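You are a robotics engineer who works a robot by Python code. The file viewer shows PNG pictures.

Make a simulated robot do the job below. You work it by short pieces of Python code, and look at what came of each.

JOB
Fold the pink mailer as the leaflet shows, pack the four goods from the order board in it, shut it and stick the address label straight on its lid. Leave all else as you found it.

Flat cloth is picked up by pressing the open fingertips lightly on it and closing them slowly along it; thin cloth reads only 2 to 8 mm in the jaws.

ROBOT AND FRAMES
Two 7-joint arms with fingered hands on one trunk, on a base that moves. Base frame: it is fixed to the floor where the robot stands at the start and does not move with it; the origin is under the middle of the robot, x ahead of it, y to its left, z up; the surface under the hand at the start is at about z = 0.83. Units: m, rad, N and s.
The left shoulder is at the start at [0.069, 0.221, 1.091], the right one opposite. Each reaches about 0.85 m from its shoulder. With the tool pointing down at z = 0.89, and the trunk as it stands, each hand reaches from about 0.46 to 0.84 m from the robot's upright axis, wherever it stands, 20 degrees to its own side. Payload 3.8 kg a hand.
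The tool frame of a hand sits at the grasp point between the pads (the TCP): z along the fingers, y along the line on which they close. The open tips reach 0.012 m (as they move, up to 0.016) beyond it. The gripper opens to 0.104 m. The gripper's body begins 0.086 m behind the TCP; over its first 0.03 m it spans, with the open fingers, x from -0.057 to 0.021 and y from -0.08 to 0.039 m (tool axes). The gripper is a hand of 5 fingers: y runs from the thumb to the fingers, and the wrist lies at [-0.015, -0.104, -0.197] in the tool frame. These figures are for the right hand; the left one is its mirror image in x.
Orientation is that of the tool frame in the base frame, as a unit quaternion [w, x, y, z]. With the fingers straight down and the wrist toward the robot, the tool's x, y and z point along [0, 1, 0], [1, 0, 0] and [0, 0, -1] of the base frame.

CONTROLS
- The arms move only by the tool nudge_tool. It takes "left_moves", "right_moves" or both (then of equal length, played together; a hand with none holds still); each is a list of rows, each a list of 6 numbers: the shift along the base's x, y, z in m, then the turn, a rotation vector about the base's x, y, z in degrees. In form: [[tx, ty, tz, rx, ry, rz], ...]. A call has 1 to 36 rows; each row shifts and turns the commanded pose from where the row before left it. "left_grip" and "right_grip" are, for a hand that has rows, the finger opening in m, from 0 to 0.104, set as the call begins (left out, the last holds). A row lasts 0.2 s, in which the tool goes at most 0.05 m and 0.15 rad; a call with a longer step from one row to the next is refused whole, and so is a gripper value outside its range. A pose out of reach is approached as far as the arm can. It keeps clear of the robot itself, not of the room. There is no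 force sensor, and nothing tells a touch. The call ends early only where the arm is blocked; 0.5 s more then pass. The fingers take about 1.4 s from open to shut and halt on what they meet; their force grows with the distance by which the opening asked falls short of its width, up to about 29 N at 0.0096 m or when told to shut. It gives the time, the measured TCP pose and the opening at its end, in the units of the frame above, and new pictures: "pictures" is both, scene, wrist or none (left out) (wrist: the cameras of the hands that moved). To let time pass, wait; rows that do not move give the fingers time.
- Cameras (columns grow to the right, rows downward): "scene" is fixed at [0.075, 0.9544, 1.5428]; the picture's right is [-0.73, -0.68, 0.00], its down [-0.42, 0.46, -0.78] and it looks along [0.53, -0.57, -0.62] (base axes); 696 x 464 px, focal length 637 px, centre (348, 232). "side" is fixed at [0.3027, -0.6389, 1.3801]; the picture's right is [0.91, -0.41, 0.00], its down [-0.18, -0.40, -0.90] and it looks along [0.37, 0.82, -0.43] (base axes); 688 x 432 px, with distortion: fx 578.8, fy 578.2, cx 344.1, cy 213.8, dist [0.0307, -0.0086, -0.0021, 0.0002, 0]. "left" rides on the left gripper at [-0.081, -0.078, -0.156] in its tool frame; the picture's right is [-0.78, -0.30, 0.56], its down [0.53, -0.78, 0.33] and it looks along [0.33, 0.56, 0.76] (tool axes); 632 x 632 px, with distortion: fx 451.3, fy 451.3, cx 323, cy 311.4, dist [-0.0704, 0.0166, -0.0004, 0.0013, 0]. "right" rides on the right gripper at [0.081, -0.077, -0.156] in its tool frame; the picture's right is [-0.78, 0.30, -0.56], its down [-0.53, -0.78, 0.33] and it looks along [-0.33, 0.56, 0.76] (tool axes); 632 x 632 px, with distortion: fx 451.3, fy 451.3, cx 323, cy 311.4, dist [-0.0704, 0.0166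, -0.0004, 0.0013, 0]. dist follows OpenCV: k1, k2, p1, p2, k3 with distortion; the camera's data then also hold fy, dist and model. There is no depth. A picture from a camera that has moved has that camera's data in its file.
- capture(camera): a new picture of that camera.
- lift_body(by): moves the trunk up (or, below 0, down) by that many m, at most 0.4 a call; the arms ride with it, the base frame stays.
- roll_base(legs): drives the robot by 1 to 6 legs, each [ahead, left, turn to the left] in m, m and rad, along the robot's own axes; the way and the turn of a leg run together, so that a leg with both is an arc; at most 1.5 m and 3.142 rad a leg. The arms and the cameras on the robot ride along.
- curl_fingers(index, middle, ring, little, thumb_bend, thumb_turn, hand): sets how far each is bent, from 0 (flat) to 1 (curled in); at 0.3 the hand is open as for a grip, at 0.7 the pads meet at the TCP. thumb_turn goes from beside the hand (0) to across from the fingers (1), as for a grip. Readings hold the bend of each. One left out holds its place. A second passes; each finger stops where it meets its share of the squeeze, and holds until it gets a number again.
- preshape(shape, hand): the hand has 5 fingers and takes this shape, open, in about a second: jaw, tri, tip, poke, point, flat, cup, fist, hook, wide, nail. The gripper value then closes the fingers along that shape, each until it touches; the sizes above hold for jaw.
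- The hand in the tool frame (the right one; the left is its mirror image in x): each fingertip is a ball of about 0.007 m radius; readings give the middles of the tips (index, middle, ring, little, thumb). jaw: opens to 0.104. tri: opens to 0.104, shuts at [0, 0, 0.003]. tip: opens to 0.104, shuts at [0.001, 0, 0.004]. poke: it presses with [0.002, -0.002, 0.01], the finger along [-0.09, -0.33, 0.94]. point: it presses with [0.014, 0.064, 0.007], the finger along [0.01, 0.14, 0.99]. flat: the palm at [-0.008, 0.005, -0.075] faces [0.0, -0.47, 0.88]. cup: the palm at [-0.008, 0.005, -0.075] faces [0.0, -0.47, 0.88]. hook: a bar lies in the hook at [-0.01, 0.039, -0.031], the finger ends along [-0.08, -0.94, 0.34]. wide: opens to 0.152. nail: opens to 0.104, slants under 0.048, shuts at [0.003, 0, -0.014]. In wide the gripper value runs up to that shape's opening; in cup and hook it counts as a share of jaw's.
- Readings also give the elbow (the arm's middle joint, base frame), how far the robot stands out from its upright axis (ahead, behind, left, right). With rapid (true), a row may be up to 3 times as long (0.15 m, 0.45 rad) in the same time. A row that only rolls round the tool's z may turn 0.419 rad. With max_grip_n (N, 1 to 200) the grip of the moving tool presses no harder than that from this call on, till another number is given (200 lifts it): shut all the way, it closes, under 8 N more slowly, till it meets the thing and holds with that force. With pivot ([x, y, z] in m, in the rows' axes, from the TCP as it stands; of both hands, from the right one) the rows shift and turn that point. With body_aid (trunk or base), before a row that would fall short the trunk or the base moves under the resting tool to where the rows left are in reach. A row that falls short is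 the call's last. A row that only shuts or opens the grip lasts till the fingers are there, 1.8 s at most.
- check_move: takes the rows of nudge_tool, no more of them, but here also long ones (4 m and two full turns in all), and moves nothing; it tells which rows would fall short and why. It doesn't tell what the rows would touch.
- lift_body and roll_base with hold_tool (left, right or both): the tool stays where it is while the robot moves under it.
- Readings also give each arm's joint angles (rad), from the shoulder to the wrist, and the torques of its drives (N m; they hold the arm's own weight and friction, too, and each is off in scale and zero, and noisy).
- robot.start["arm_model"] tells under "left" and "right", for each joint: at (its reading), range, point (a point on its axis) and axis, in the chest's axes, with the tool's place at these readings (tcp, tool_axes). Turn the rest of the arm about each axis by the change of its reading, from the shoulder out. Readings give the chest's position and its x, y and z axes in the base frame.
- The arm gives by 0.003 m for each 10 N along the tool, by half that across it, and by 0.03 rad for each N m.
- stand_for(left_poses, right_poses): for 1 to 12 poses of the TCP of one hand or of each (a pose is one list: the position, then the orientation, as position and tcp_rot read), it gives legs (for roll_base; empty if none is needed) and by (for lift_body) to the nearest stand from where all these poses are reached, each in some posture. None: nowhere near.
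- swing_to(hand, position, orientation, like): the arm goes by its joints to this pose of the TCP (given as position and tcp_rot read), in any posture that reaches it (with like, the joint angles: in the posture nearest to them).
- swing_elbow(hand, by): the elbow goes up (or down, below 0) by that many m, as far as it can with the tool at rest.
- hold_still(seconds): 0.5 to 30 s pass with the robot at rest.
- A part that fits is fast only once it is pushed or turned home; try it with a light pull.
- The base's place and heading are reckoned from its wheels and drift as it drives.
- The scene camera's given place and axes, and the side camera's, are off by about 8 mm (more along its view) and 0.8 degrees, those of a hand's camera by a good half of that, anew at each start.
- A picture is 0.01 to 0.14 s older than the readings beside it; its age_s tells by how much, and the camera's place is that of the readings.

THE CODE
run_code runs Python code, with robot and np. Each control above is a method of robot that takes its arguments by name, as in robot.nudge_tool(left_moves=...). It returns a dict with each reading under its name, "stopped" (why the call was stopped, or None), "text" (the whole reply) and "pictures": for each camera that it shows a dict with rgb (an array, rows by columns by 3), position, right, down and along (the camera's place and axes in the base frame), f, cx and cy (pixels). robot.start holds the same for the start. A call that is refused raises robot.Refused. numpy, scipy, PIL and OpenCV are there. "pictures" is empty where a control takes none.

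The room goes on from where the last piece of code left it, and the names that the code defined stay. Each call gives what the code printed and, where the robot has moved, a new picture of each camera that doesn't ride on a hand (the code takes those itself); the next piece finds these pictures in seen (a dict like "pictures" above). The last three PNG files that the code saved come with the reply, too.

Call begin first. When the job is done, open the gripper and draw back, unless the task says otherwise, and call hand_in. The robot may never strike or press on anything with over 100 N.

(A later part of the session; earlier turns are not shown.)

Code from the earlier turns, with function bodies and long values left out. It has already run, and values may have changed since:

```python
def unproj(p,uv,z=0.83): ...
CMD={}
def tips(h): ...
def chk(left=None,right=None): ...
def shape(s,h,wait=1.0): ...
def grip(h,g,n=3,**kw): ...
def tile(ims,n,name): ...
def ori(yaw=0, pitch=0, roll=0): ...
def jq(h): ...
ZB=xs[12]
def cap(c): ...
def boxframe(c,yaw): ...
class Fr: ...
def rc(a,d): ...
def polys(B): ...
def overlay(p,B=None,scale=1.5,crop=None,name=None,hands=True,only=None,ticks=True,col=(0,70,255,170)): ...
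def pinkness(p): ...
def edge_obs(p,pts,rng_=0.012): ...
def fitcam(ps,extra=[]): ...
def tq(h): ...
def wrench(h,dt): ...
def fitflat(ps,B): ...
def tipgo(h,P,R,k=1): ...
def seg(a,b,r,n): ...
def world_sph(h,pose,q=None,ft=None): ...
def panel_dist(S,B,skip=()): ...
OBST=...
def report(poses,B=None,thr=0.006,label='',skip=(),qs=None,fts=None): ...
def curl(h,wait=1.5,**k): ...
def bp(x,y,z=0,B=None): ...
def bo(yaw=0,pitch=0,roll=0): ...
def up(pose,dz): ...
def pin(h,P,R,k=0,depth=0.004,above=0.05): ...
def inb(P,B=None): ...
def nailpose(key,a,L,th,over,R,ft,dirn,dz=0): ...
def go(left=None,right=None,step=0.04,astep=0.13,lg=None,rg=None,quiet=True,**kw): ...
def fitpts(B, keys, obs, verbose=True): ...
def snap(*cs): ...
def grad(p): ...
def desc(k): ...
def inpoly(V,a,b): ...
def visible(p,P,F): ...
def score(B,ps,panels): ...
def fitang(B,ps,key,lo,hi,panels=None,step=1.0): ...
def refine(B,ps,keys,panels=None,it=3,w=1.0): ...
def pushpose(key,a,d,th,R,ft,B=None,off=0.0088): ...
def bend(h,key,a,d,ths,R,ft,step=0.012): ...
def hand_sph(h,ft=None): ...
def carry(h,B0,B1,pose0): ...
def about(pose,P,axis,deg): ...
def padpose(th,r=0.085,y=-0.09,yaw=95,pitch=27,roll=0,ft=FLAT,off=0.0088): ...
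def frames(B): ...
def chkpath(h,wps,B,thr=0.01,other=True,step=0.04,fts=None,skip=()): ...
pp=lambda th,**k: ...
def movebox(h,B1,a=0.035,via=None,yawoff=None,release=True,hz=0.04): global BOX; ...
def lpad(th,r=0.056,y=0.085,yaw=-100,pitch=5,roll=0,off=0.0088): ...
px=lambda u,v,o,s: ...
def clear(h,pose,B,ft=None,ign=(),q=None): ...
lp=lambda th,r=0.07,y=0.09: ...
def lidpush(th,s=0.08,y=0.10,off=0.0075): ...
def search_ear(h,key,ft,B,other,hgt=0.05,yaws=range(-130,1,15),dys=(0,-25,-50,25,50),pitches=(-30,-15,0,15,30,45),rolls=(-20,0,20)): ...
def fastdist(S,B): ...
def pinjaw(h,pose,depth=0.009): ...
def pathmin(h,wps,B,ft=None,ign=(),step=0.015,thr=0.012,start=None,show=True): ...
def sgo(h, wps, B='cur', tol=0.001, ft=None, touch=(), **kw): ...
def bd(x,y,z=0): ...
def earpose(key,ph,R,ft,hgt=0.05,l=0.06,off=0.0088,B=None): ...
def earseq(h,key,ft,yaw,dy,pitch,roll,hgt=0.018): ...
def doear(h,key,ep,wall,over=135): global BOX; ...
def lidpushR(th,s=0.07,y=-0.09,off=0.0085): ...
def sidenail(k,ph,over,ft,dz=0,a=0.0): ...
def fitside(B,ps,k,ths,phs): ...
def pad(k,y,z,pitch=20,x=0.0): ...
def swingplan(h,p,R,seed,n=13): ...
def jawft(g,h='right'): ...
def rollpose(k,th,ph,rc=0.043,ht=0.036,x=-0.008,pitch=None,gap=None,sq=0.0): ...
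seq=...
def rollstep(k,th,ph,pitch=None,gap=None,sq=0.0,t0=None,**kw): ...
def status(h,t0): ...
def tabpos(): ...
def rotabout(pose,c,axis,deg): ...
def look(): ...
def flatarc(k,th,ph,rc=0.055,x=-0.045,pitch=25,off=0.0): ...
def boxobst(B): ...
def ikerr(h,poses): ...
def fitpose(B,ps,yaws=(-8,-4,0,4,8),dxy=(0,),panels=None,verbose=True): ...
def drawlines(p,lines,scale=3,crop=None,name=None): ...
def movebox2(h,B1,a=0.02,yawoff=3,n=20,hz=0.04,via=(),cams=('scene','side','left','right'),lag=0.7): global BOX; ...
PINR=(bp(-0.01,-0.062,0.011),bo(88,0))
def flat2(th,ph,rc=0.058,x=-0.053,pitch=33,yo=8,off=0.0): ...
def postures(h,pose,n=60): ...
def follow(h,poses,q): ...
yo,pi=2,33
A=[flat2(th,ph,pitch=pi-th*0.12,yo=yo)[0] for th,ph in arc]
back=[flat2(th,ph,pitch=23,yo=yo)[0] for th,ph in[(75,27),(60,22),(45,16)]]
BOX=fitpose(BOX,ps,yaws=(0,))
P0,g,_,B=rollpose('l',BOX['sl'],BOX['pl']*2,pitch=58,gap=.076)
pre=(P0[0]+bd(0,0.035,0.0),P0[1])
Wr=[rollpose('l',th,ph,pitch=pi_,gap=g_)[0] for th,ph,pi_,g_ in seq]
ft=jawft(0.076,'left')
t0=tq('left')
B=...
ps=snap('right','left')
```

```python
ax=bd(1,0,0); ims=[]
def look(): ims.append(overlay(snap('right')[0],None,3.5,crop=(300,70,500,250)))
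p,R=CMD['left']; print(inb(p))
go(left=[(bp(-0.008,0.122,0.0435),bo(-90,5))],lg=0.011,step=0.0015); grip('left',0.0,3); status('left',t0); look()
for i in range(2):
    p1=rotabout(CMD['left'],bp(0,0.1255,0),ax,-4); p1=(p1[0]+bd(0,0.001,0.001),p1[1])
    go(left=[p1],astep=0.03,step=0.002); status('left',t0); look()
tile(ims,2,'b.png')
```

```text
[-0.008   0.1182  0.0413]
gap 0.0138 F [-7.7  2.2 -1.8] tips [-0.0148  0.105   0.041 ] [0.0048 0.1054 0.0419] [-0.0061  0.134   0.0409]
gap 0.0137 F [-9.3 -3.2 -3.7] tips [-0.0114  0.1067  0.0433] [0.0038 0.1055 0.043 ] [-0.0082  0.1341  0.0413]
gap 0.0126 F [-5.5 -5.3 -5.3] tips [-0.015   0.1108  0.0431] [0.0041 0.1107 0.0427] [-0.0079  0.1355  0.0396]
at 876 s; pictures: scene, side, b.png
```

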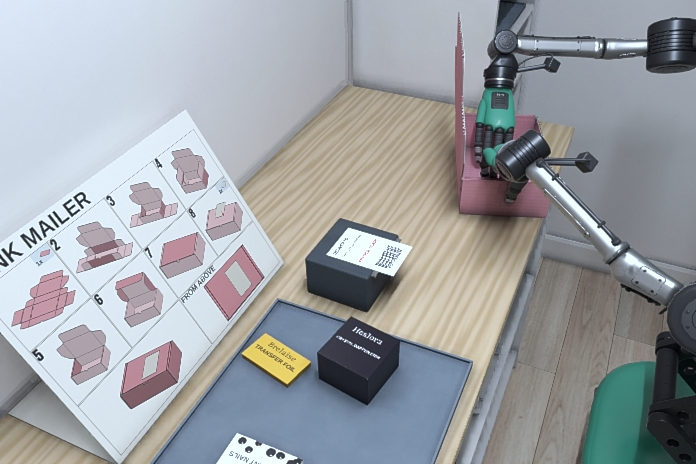

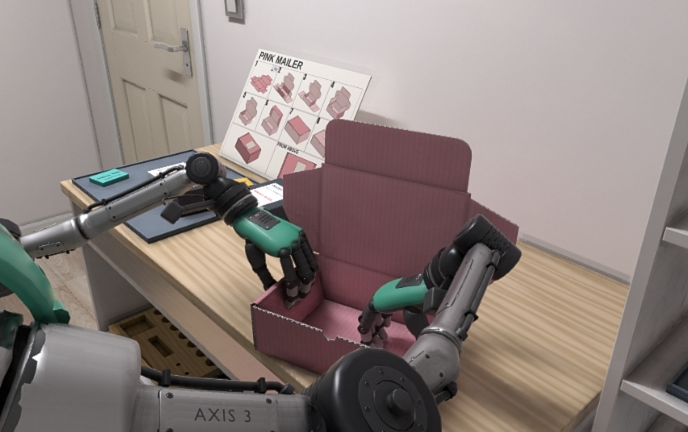

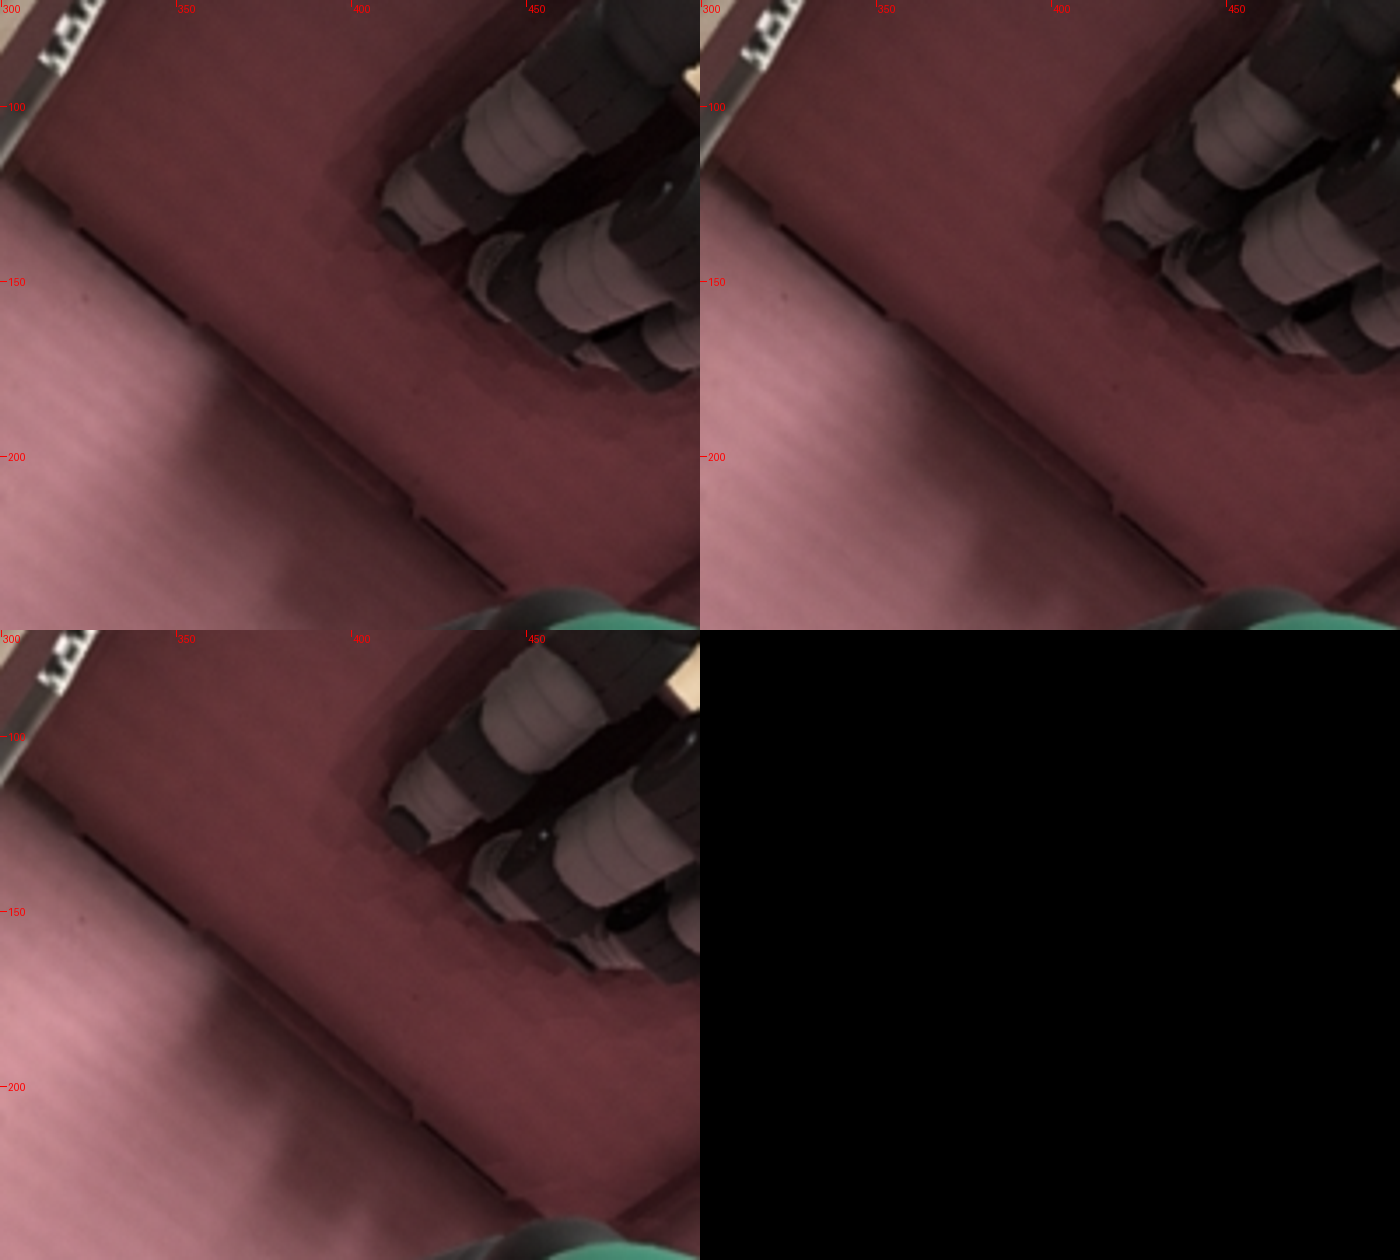

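```python
ims=[]
def tabl():
    pr=snap('right')[0]; ims.append(overlay(pr,None,3.5,crop=(300,70,500,250))); return pr
p1=rotabout(CMD['left'],tips('left')[4],ax,-6)
go(left=[p1],astep=0.03); status('left',t0); pr=tabl()
print(np.round(inb(unproj(pr,(340,143),ZB)),4))
p1=rotabout(CMD['left'],bp(0,0.1255,0),ax,-3); p1=(p1[0]+bd(0,0.001,0.001),p1[1])
go(left=[p1],astep=0.03,step=0.002); status('left',t0); tabl()
tile(ims,2,'b.png')
```

```text
gap 0.0119 F [-4.1 -7.5 -5.5] tips [-0.016   0.1129  0.0444] [0.0042 0.1127 0.0458] [-0.0081  0.1356  0.0392]
[[-0.0405  0.1072  0.    ]]
left at [0.4942 0.0704 0.8804] err mm [ 2.2 -4.8 -1.5] rot err [ 0.2  0.2 -0.4] gap 0.0116
gap 0.0116 F [ -2.9 -14.5  -5.6] tips [-0.0165  0.1152  0.0465] [0.0037 0.1151 0.048 ] [-0.0083  0.1376  0.0402]
at 879 s; pictures: scene, side, b.png
```

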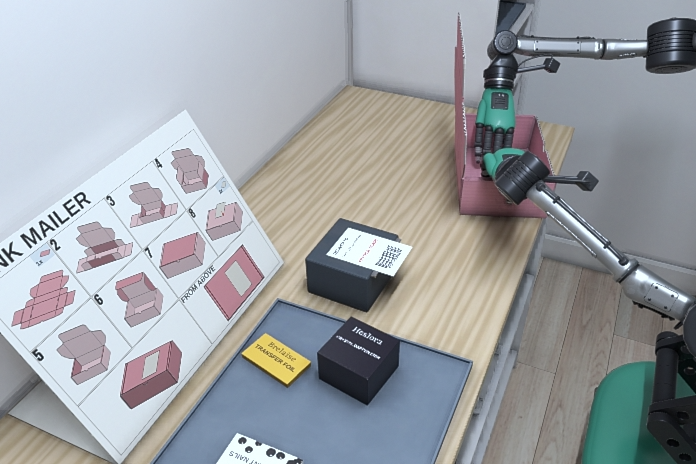

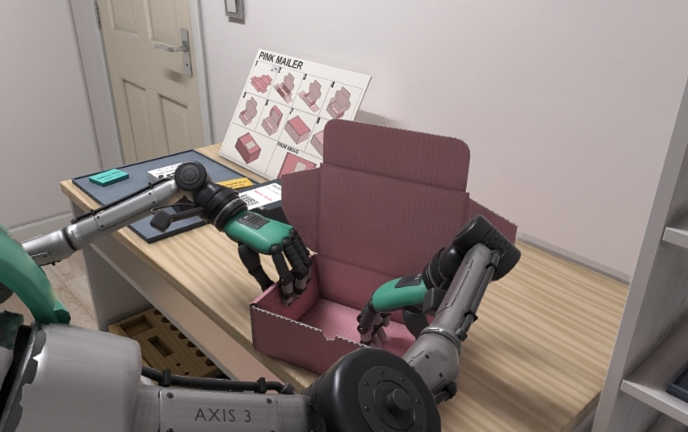

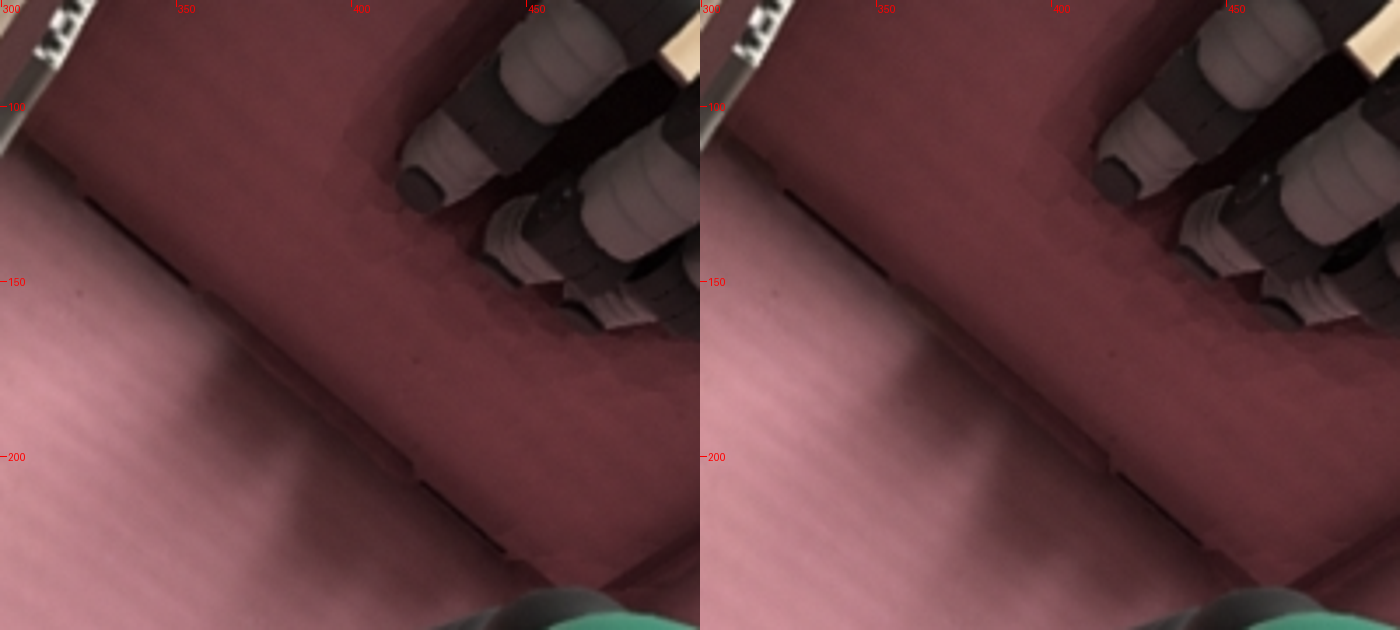

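```python
ims=[]
go(left=[(bp(-0.008,0.1225,0.042),bo(-90,8))],step=0.003,astep=0.05); status('left',t0)
grip('left',0.03,4); status('left',t0); pr=tabl()
Gd=(bp(-0.008,0.119,0.022),bo(-90,4))
Bm=dict(BOX,sl=90,pl=90,il=72)
report({'left':Gd},Bm,fts={'left':jawft(0.03,'left')},thr=0.01)
report({'left':Gd},dict(Bm,il=90),fts={'left':jawft(0.01,'left')},thr=0.01)
ps=snap('scene','side','left','right'); Bm=fitpose(Bm,ps,yaws=(0,))
tile([overlay(p,Bm,1.0) for p in ps],2,'a.png')
```

```text
gap 0.0109 F [-16.4  10.1   3.4] tips [-0.0099  0.1149  0.0436] [0.0051 0.1138 0.0443] [-0.0072  0.1376  0.0403]
gap 0.0295 F [-10.5   5.2  -1. ] tips [-0.0122  0.1009  0.0411] [0.004  0.1    0.0422] [-0.0075  0.1451  0.0362]
 L/sl:thumbtip 9 | L/il:index -1,indextip -5,middle 1,middletip -6,ring 2,ringtip -3,little 4,littletip 2
 L/efl:thumb 3,thumbtip 1 | L/ebl:middletip 9,ringtip 9,littletip 9 | L/sl:thumb 2,thumbtip -1 | L/pl:little 7,thumb 10 | L/il:index 7,indextip 3,middle 9,middletip 4,ring 9,ringtip 4,little 6,littletip 4,thumbtip 8
pose 0.5415 -0.0426 19.11 [np.float64(55.1)]
at 883 s; pictures: scene, side, a.png
```

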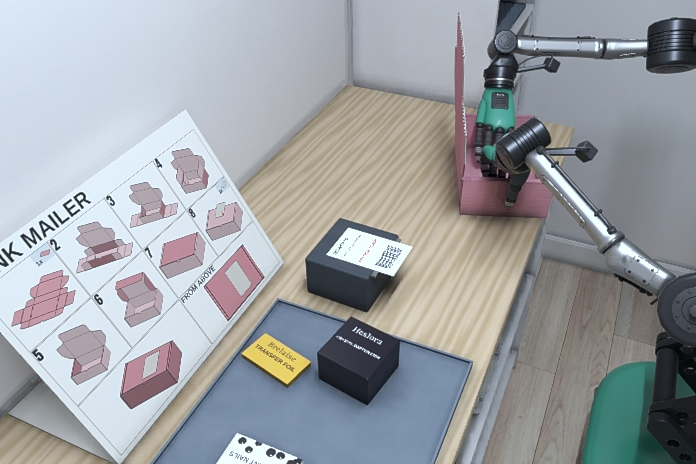

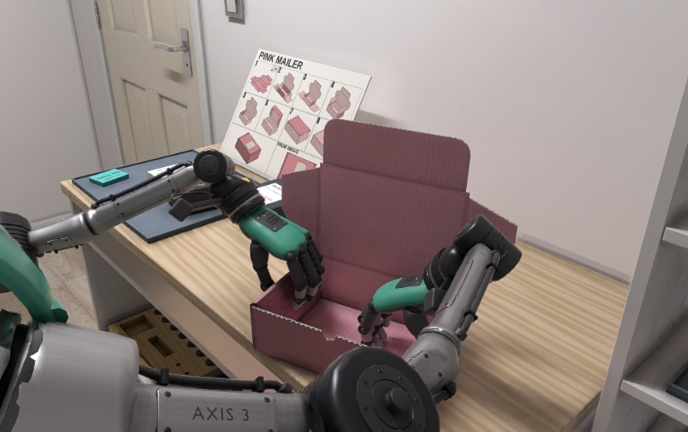

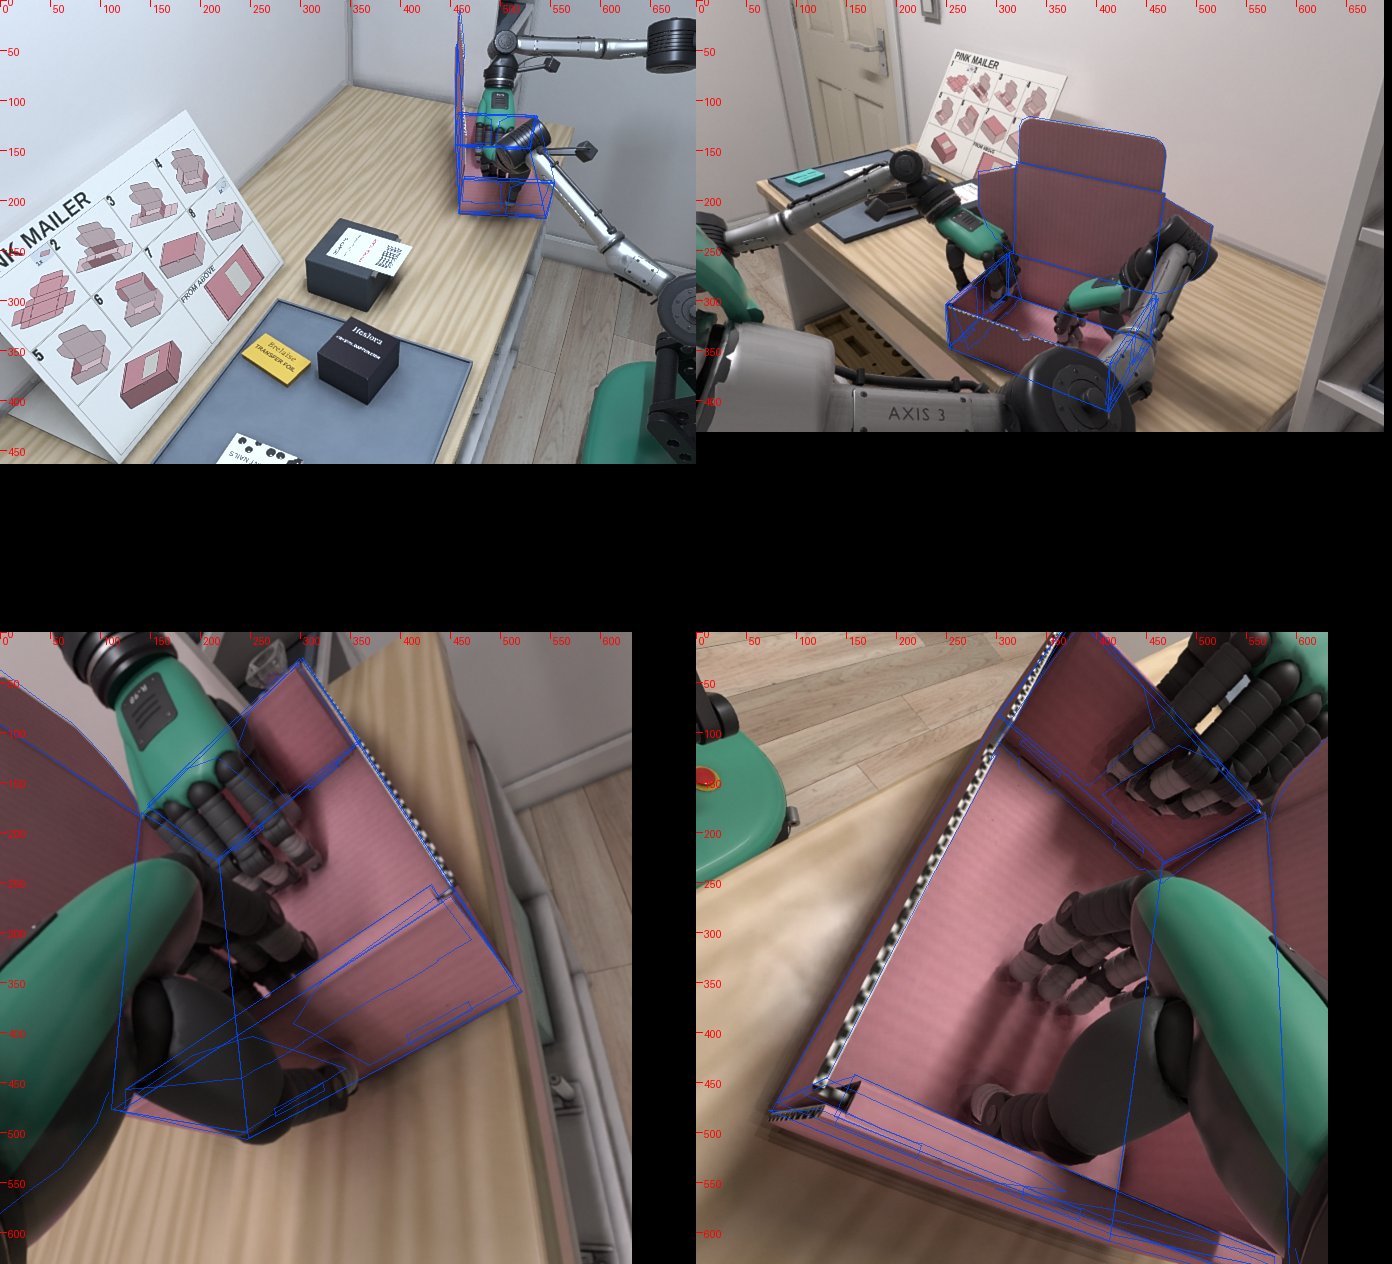

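```python
BOX=dict(Bm,il=78); ims=[]
grip('left',0.036,3)
go(left=[(bp(-0.008,0.115,0.042),bo(-90,4)),(bp(-0.008,0.113,0.022),bo(-90,4))],step=0.006); t0=tq('left'); status('left',t0); tabl()
go(left=[(bp(-0.008,0.118,0.022),bo(-90,4))],lg=0.02,step=0.002); status('left',t0); tabl()
go(left=[(bp(-0.008,0.122,0.023),bo(-90,4))],lg=0.0,step=0.001); grip('left',0.0,3); status('left',t0); tabl()
tile(ims,2,'b.png')
```

```text
gap 0.0361 F [0. 0. 0.] tips [-0.012   0.0875  0.0184] [0.0046 0.0879 0.0193] [-0.0063  0.1377  0.016 ]
gap 0.0203 F [-1.8  1.3  1. ] tips [-0.0111  0.1011  0.0191] [0.0054 0.101  0.0196] [-0.005   0.1346  0.0174]
gap 0.0081 F [-0.1 -5.7 -3.3] tips [-0.0137  0.11    0.0191] [0.0037 0.1106 0.0195] [-0.0086  0.1277  0.0212]
at 889 s; pictures: scene, side, b.png
```

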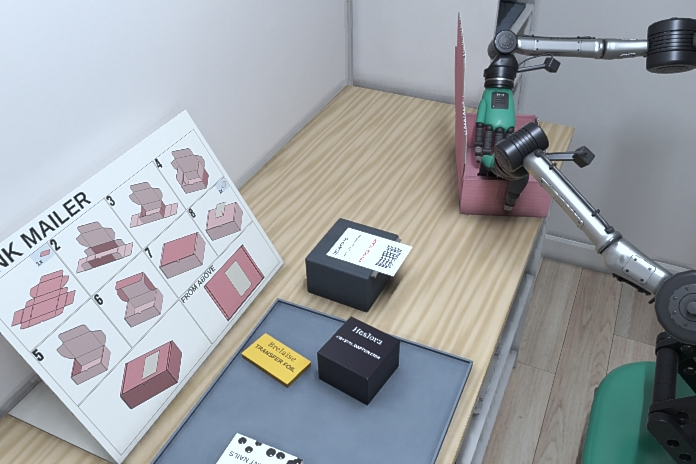

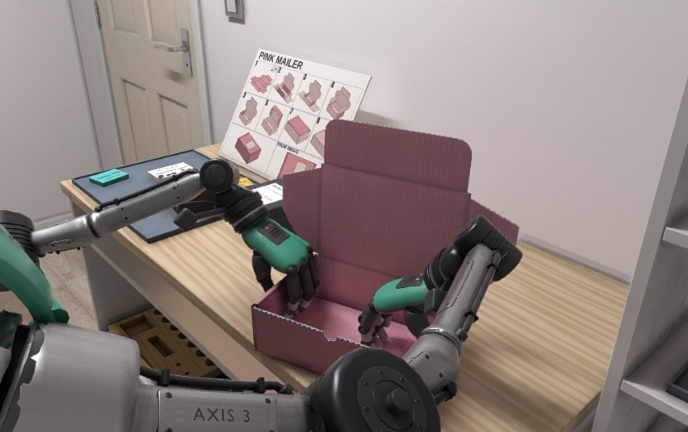

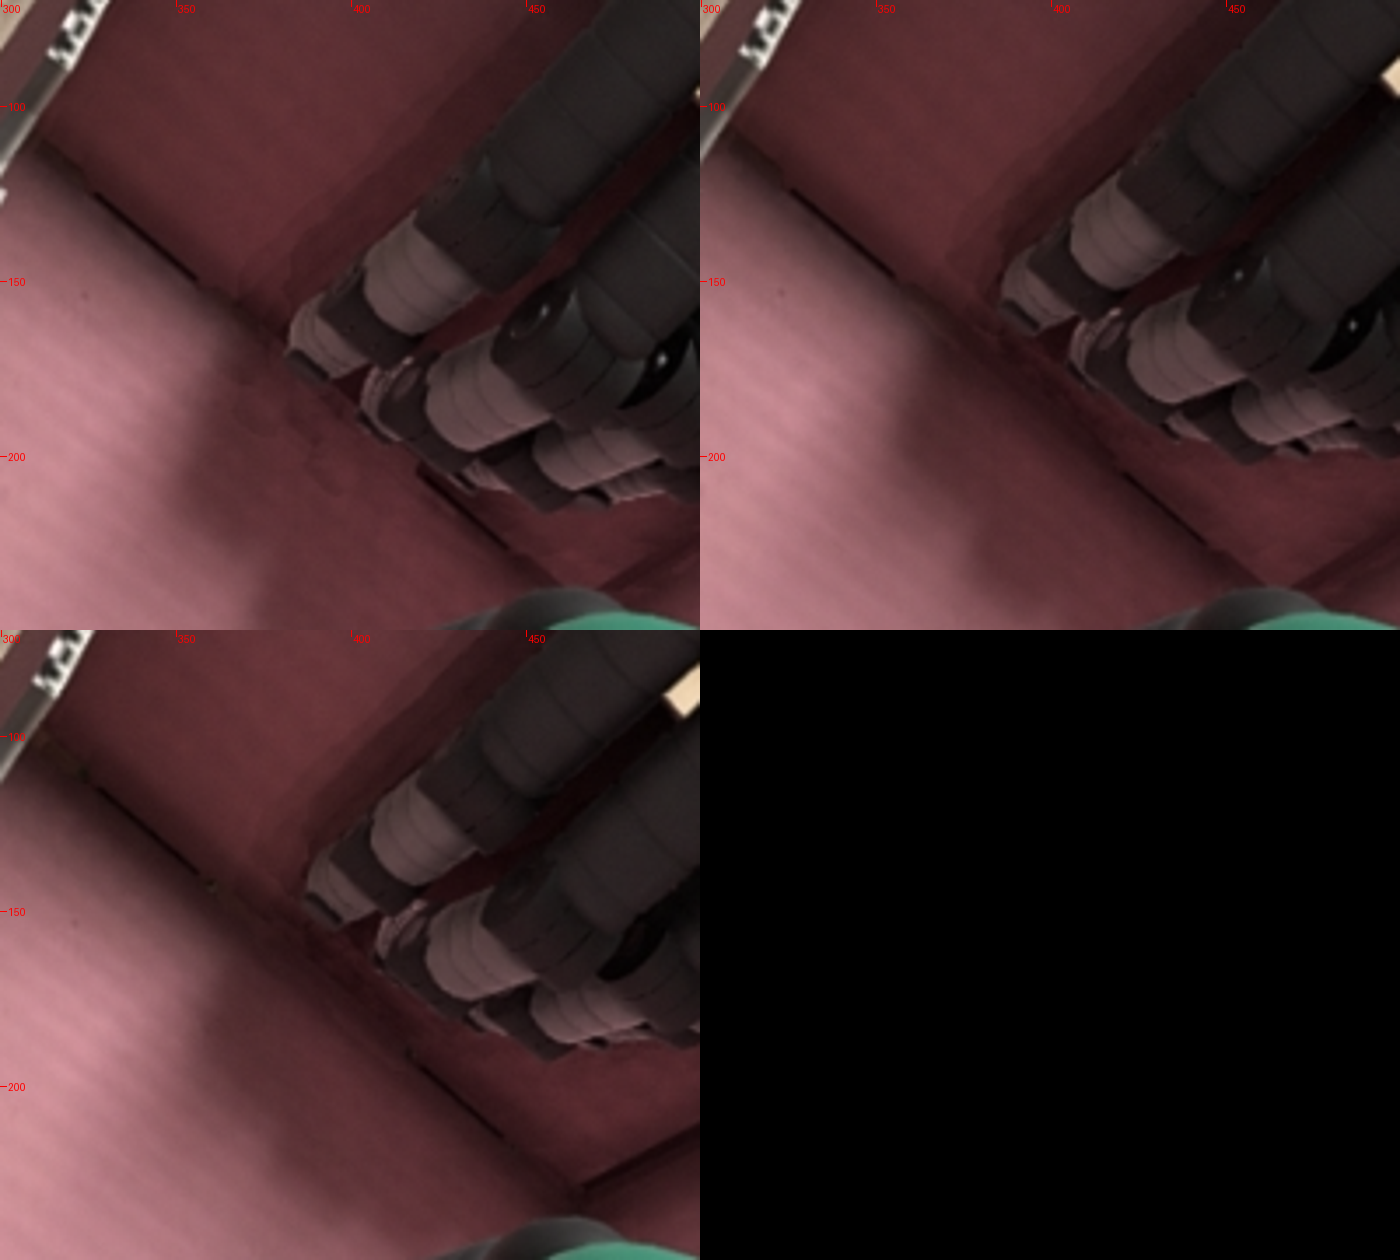

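```python
pr=tabl(); print(np.round(inb(unproj(pr,(342,114),ZB)),4),np.round(inb(unproj(pr,(432,206),ZB)),4))
ims=[]
go(left=[(bp(-0.008,0.121,0.019),bo(-90,2))],step=0.001); status('left',t0); tabl()
grip('left',0.014,3); tabl(); grip('left',0.04,4); status('left',t0); tabl()
go(left=[(bp(-0.008,0.121,0.06),bo(-90,2)),(bp(-0.008,0.125,0.12),bo(-90,2))],step=0.015)
pr=tabl(); tile(ims,2,'b.png')
```

```text
[[-0.0476  0.1263  0.    ]] [[0.0405 0.1156 0.    ]]
gap 0.0082 F [-2.8 -0.1  4.3] tips [-0.0142  0.1092  0.0177] [0.0044 0.111  0.017 ] [-0.0079  0.1293  0.0191]
gap 0.0385 F [-0.5  0.4  0.2] tips [-0.0141  0.0919  0.0158] [0.0027 0.0919 0.0165] [-0.0068  0.1468  0.0155]
at 896 s; pictures: scene, side, b.png
```

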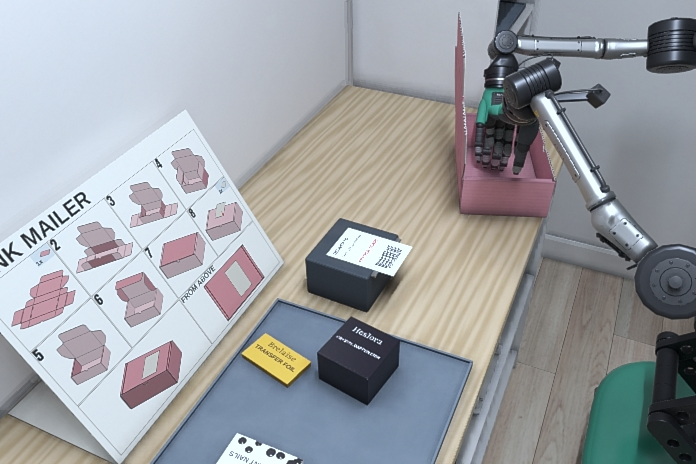

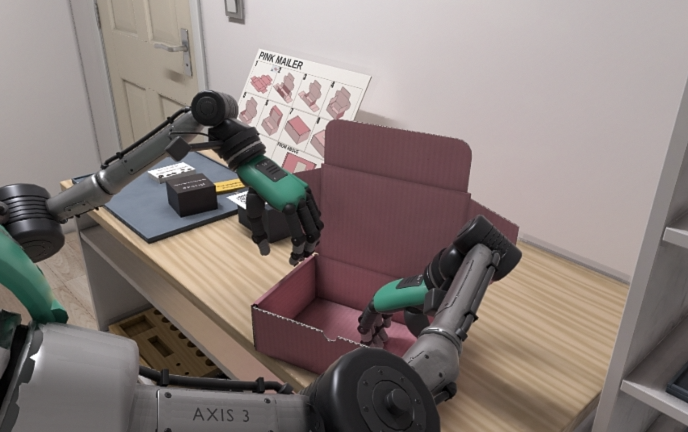

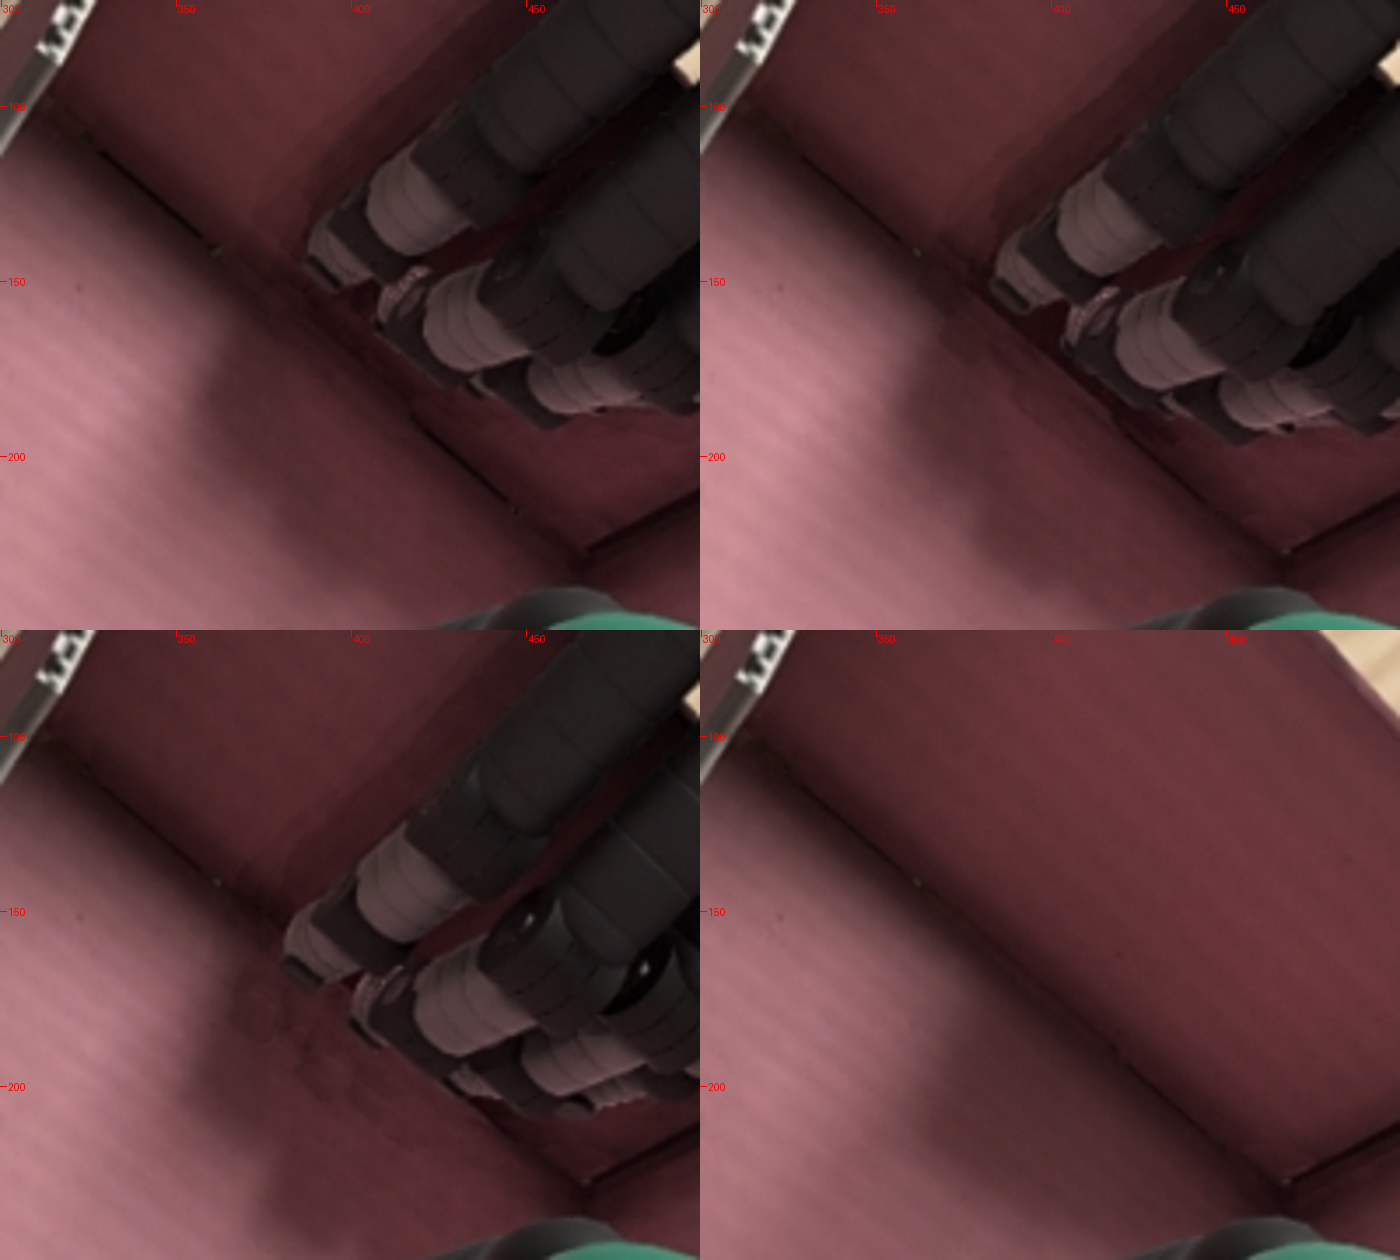

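```python
BOX=dict(BOX,sl=89,pl=90,il=90,efl=90,ebl=90)
go(right=[up(PINR,0.004)],step=0.005); 
go(right=[up(PINR,0.13)],left=[(CMD['left'][0]+[-0.02,0.05,0.05],CMD['left'][1])],step=0.02)
sgo('right',[(np.array([0.47,-0.2,1.02]),ori(70,0))],ft=jawft(0.05))
ps=snap('scene','side','left','right'); BOX=fitpose(BOX,ps,yaws=(0,)); BOX=refine(BOX,ps,['front','back','lid','tuck','wl','wr'])
tile([overlay(p,None,1.0) for p in ps],2,'a.png'); tile([overlay(p,BOX,1.0) for p in ps[2:]],2,'b.png')
```

```text
pose 0.5430 -0.0454 20.00 [np.float64(90.3)]
{'front': 88.0, 'back': 84.9045, 'lid': 1.4455, 'tuck': 1.7955, 'wl': 1.0432, 'wr': 2.6045}
at 901 s; pictures: scene, side, a.png, b.png
```

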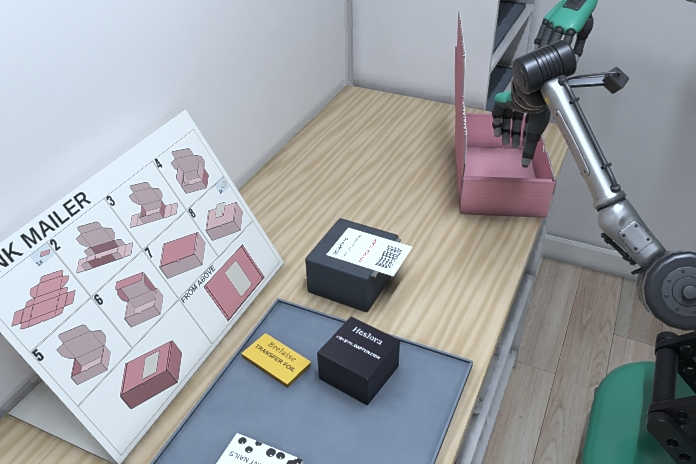

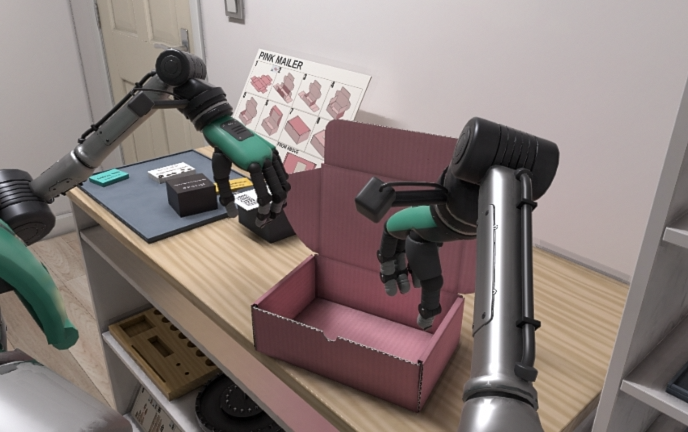

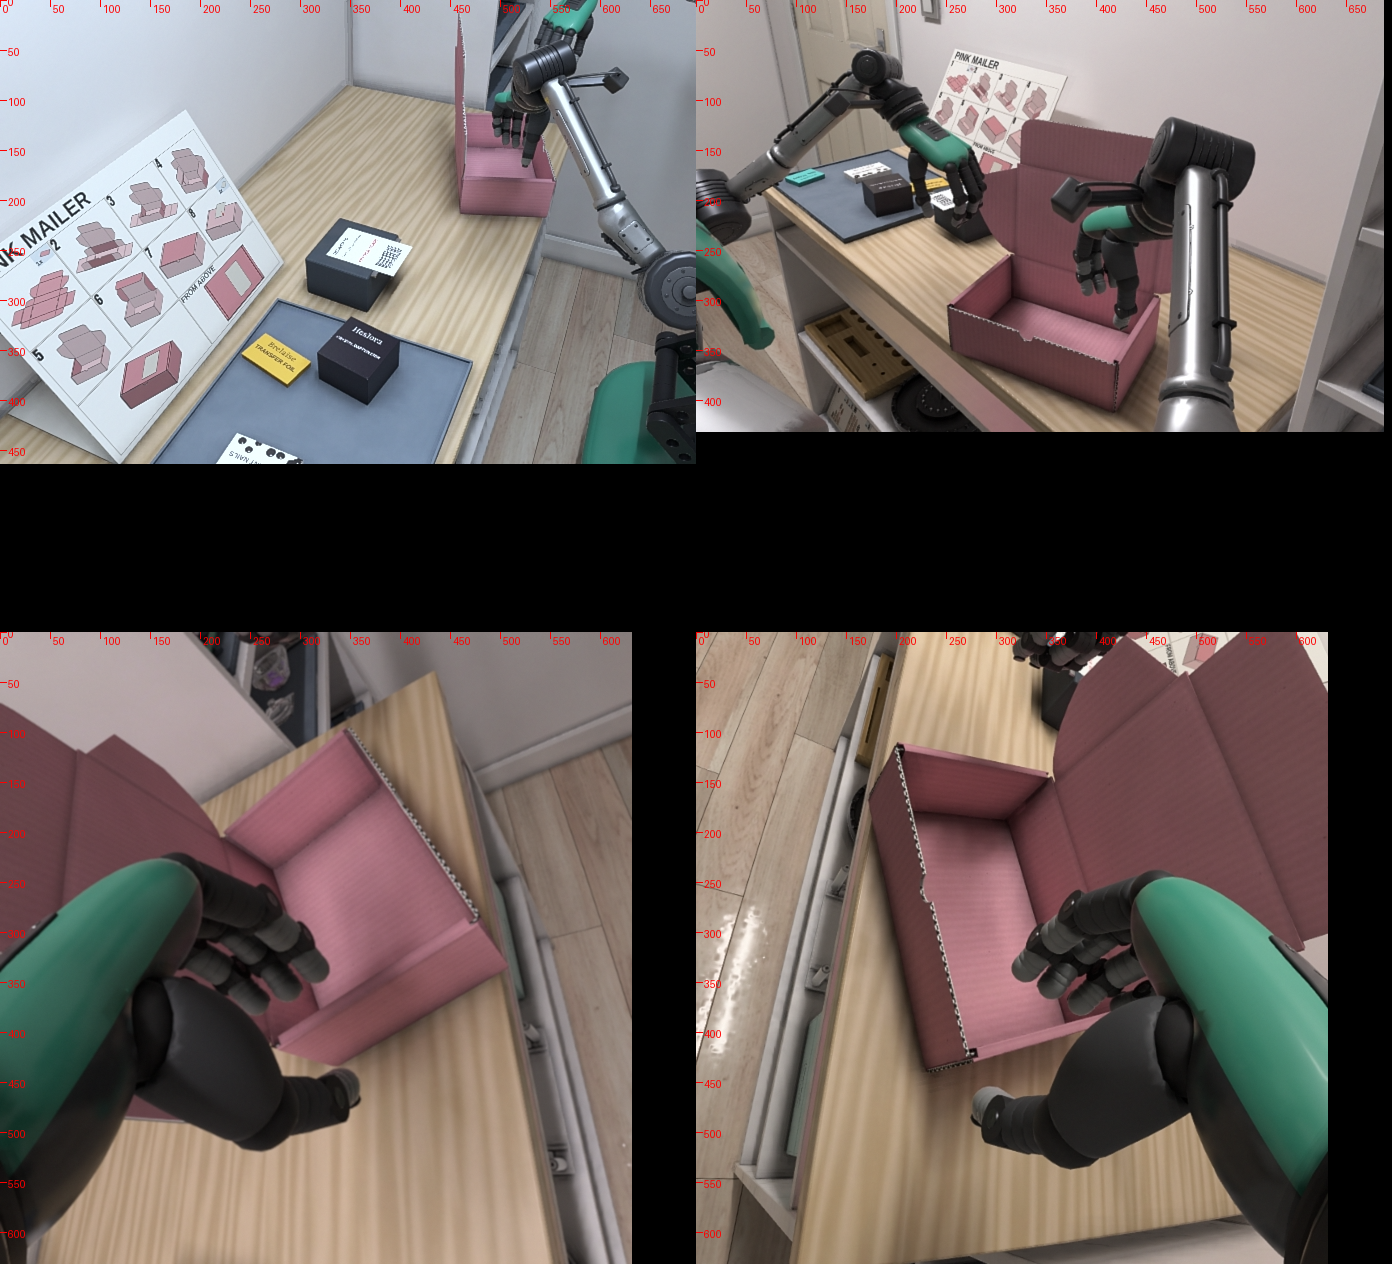

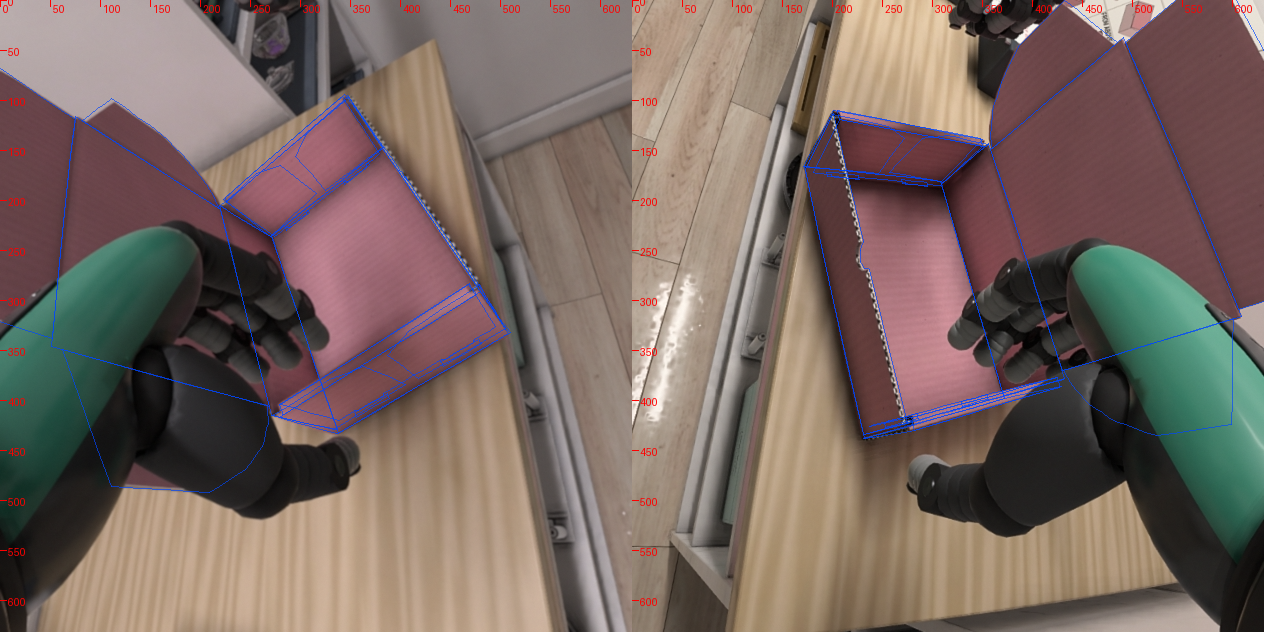

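```python
OBST['leaflet']=([0.76,0.33,0.83],[1.0,1.0,1.2])
V1=(np.array([0.42,0.56,1.10]),ori(15,0))
W=[(np.array([0.45,0.3,1.08]),ori(-20,0)),V1]
print(chk(left=W)); sgo('left',W,ft=jawft(0.04,'left'))
G1=snap('left','scene','side'); overlay(G1[0],None,2,name='b.png'); print(jq('left'))
```

```text
every row is in reach
left fingertips at the last pose, as now bent (base frame): [[0.323, 0.523, 1.096], [0.314, 0.537, 1.096], [0.305, 0.552, 1.099], [0.299, 0.566, 1.112], [0.274, 0.498, 1.097]]
[ 0.326  1.115  0.583  1.744  1.025 -1.747  0.093]
at 905 s; pictures: scene, side, b.png
```

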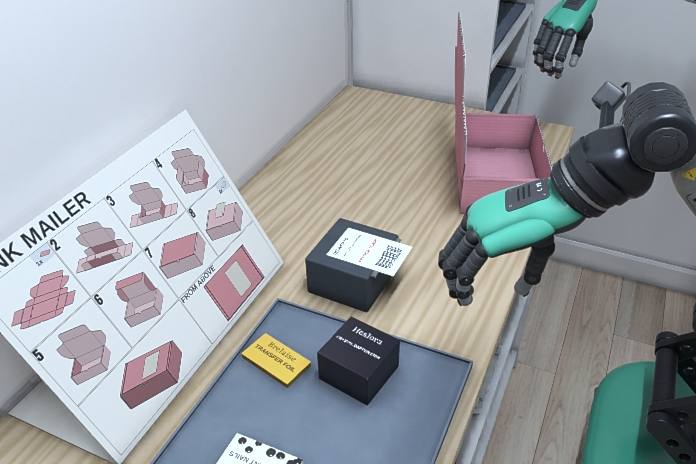

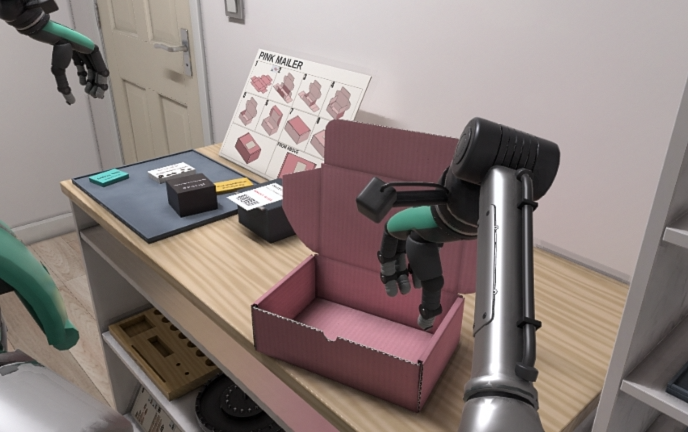

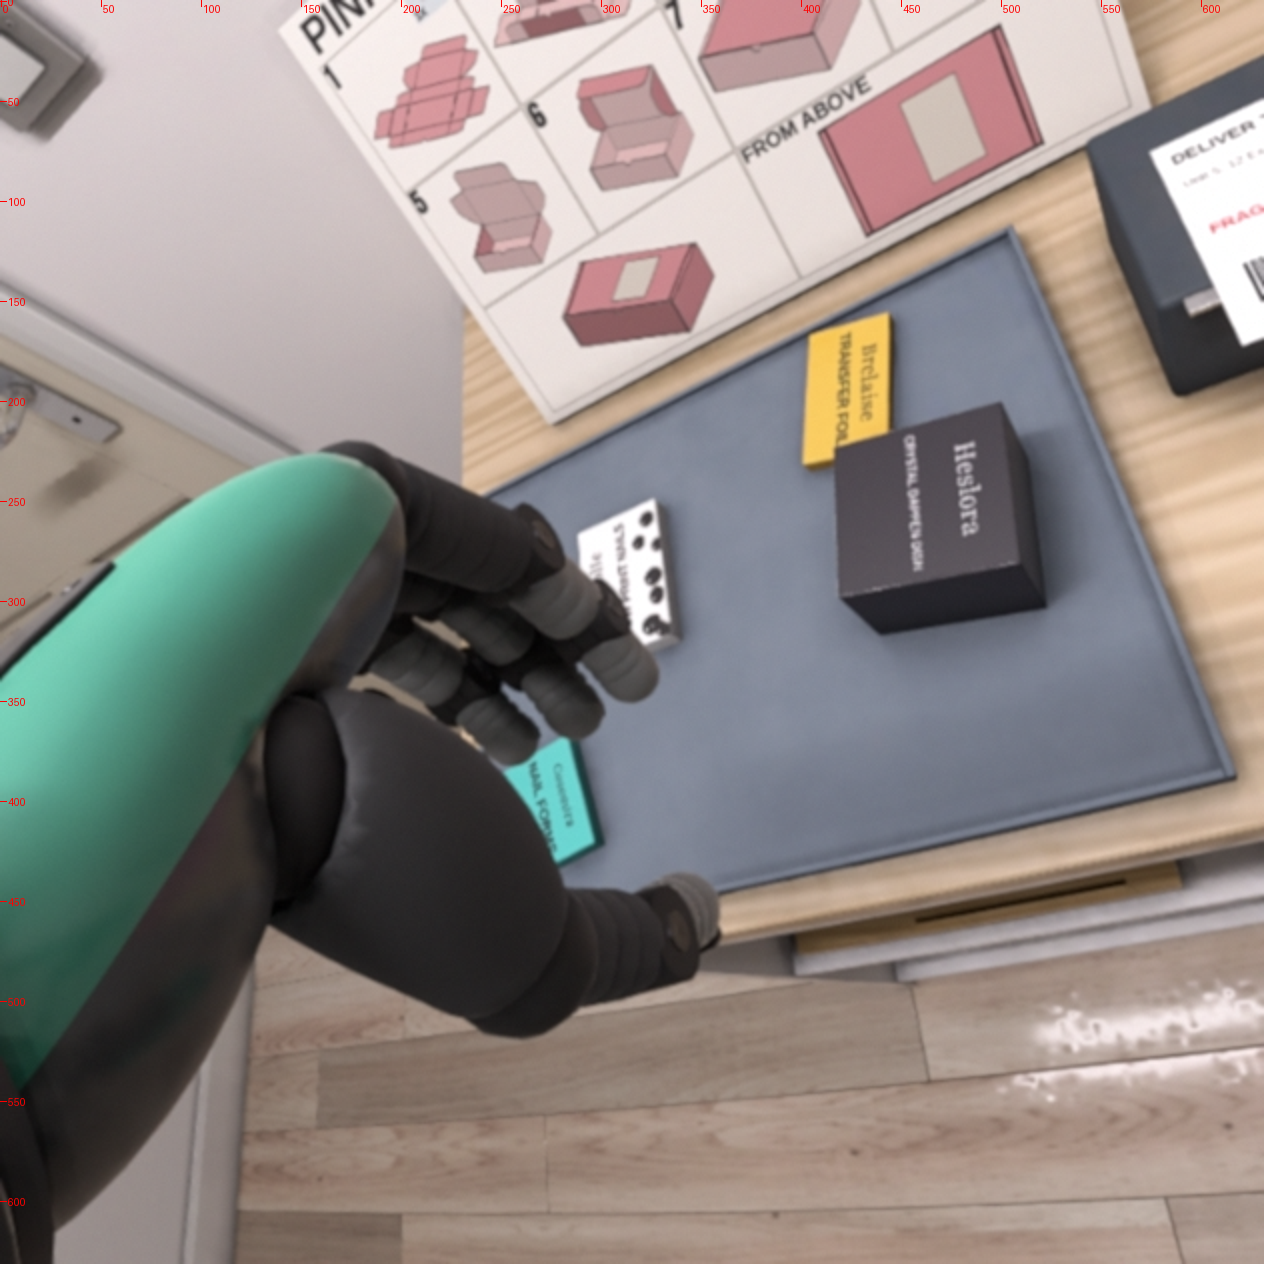

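```python
V2=(np.array([0.36,0.72,1.06]),ori(35,0)); V3=(np.array([0.50,0.62,1.04]),ori(10,0))
print(chk(left=[V2,V3]))
sgo('left',[V2],ft=jawft(0.04,'left')); G2=snap('left')
sgo('left',[V3],ft=jawft(0.04,'left')); G3=snap('left')
overlay(G2[0],None,2,name='b.png'); overlay(G3[0],None,2,name='c.png')
```

```text
every row is in reach
left fingertips at the last pose, as now bent (base frame): [[0.381, 0.603, 1.037], [0.373, 0.618, 1.037], [0.366, 0.633, 1.04], [0.36, 0.648, 1.053], [0.33, 0.582, 1.038]]
at 908 s; pictures: scene, side, b.png, c.png
```

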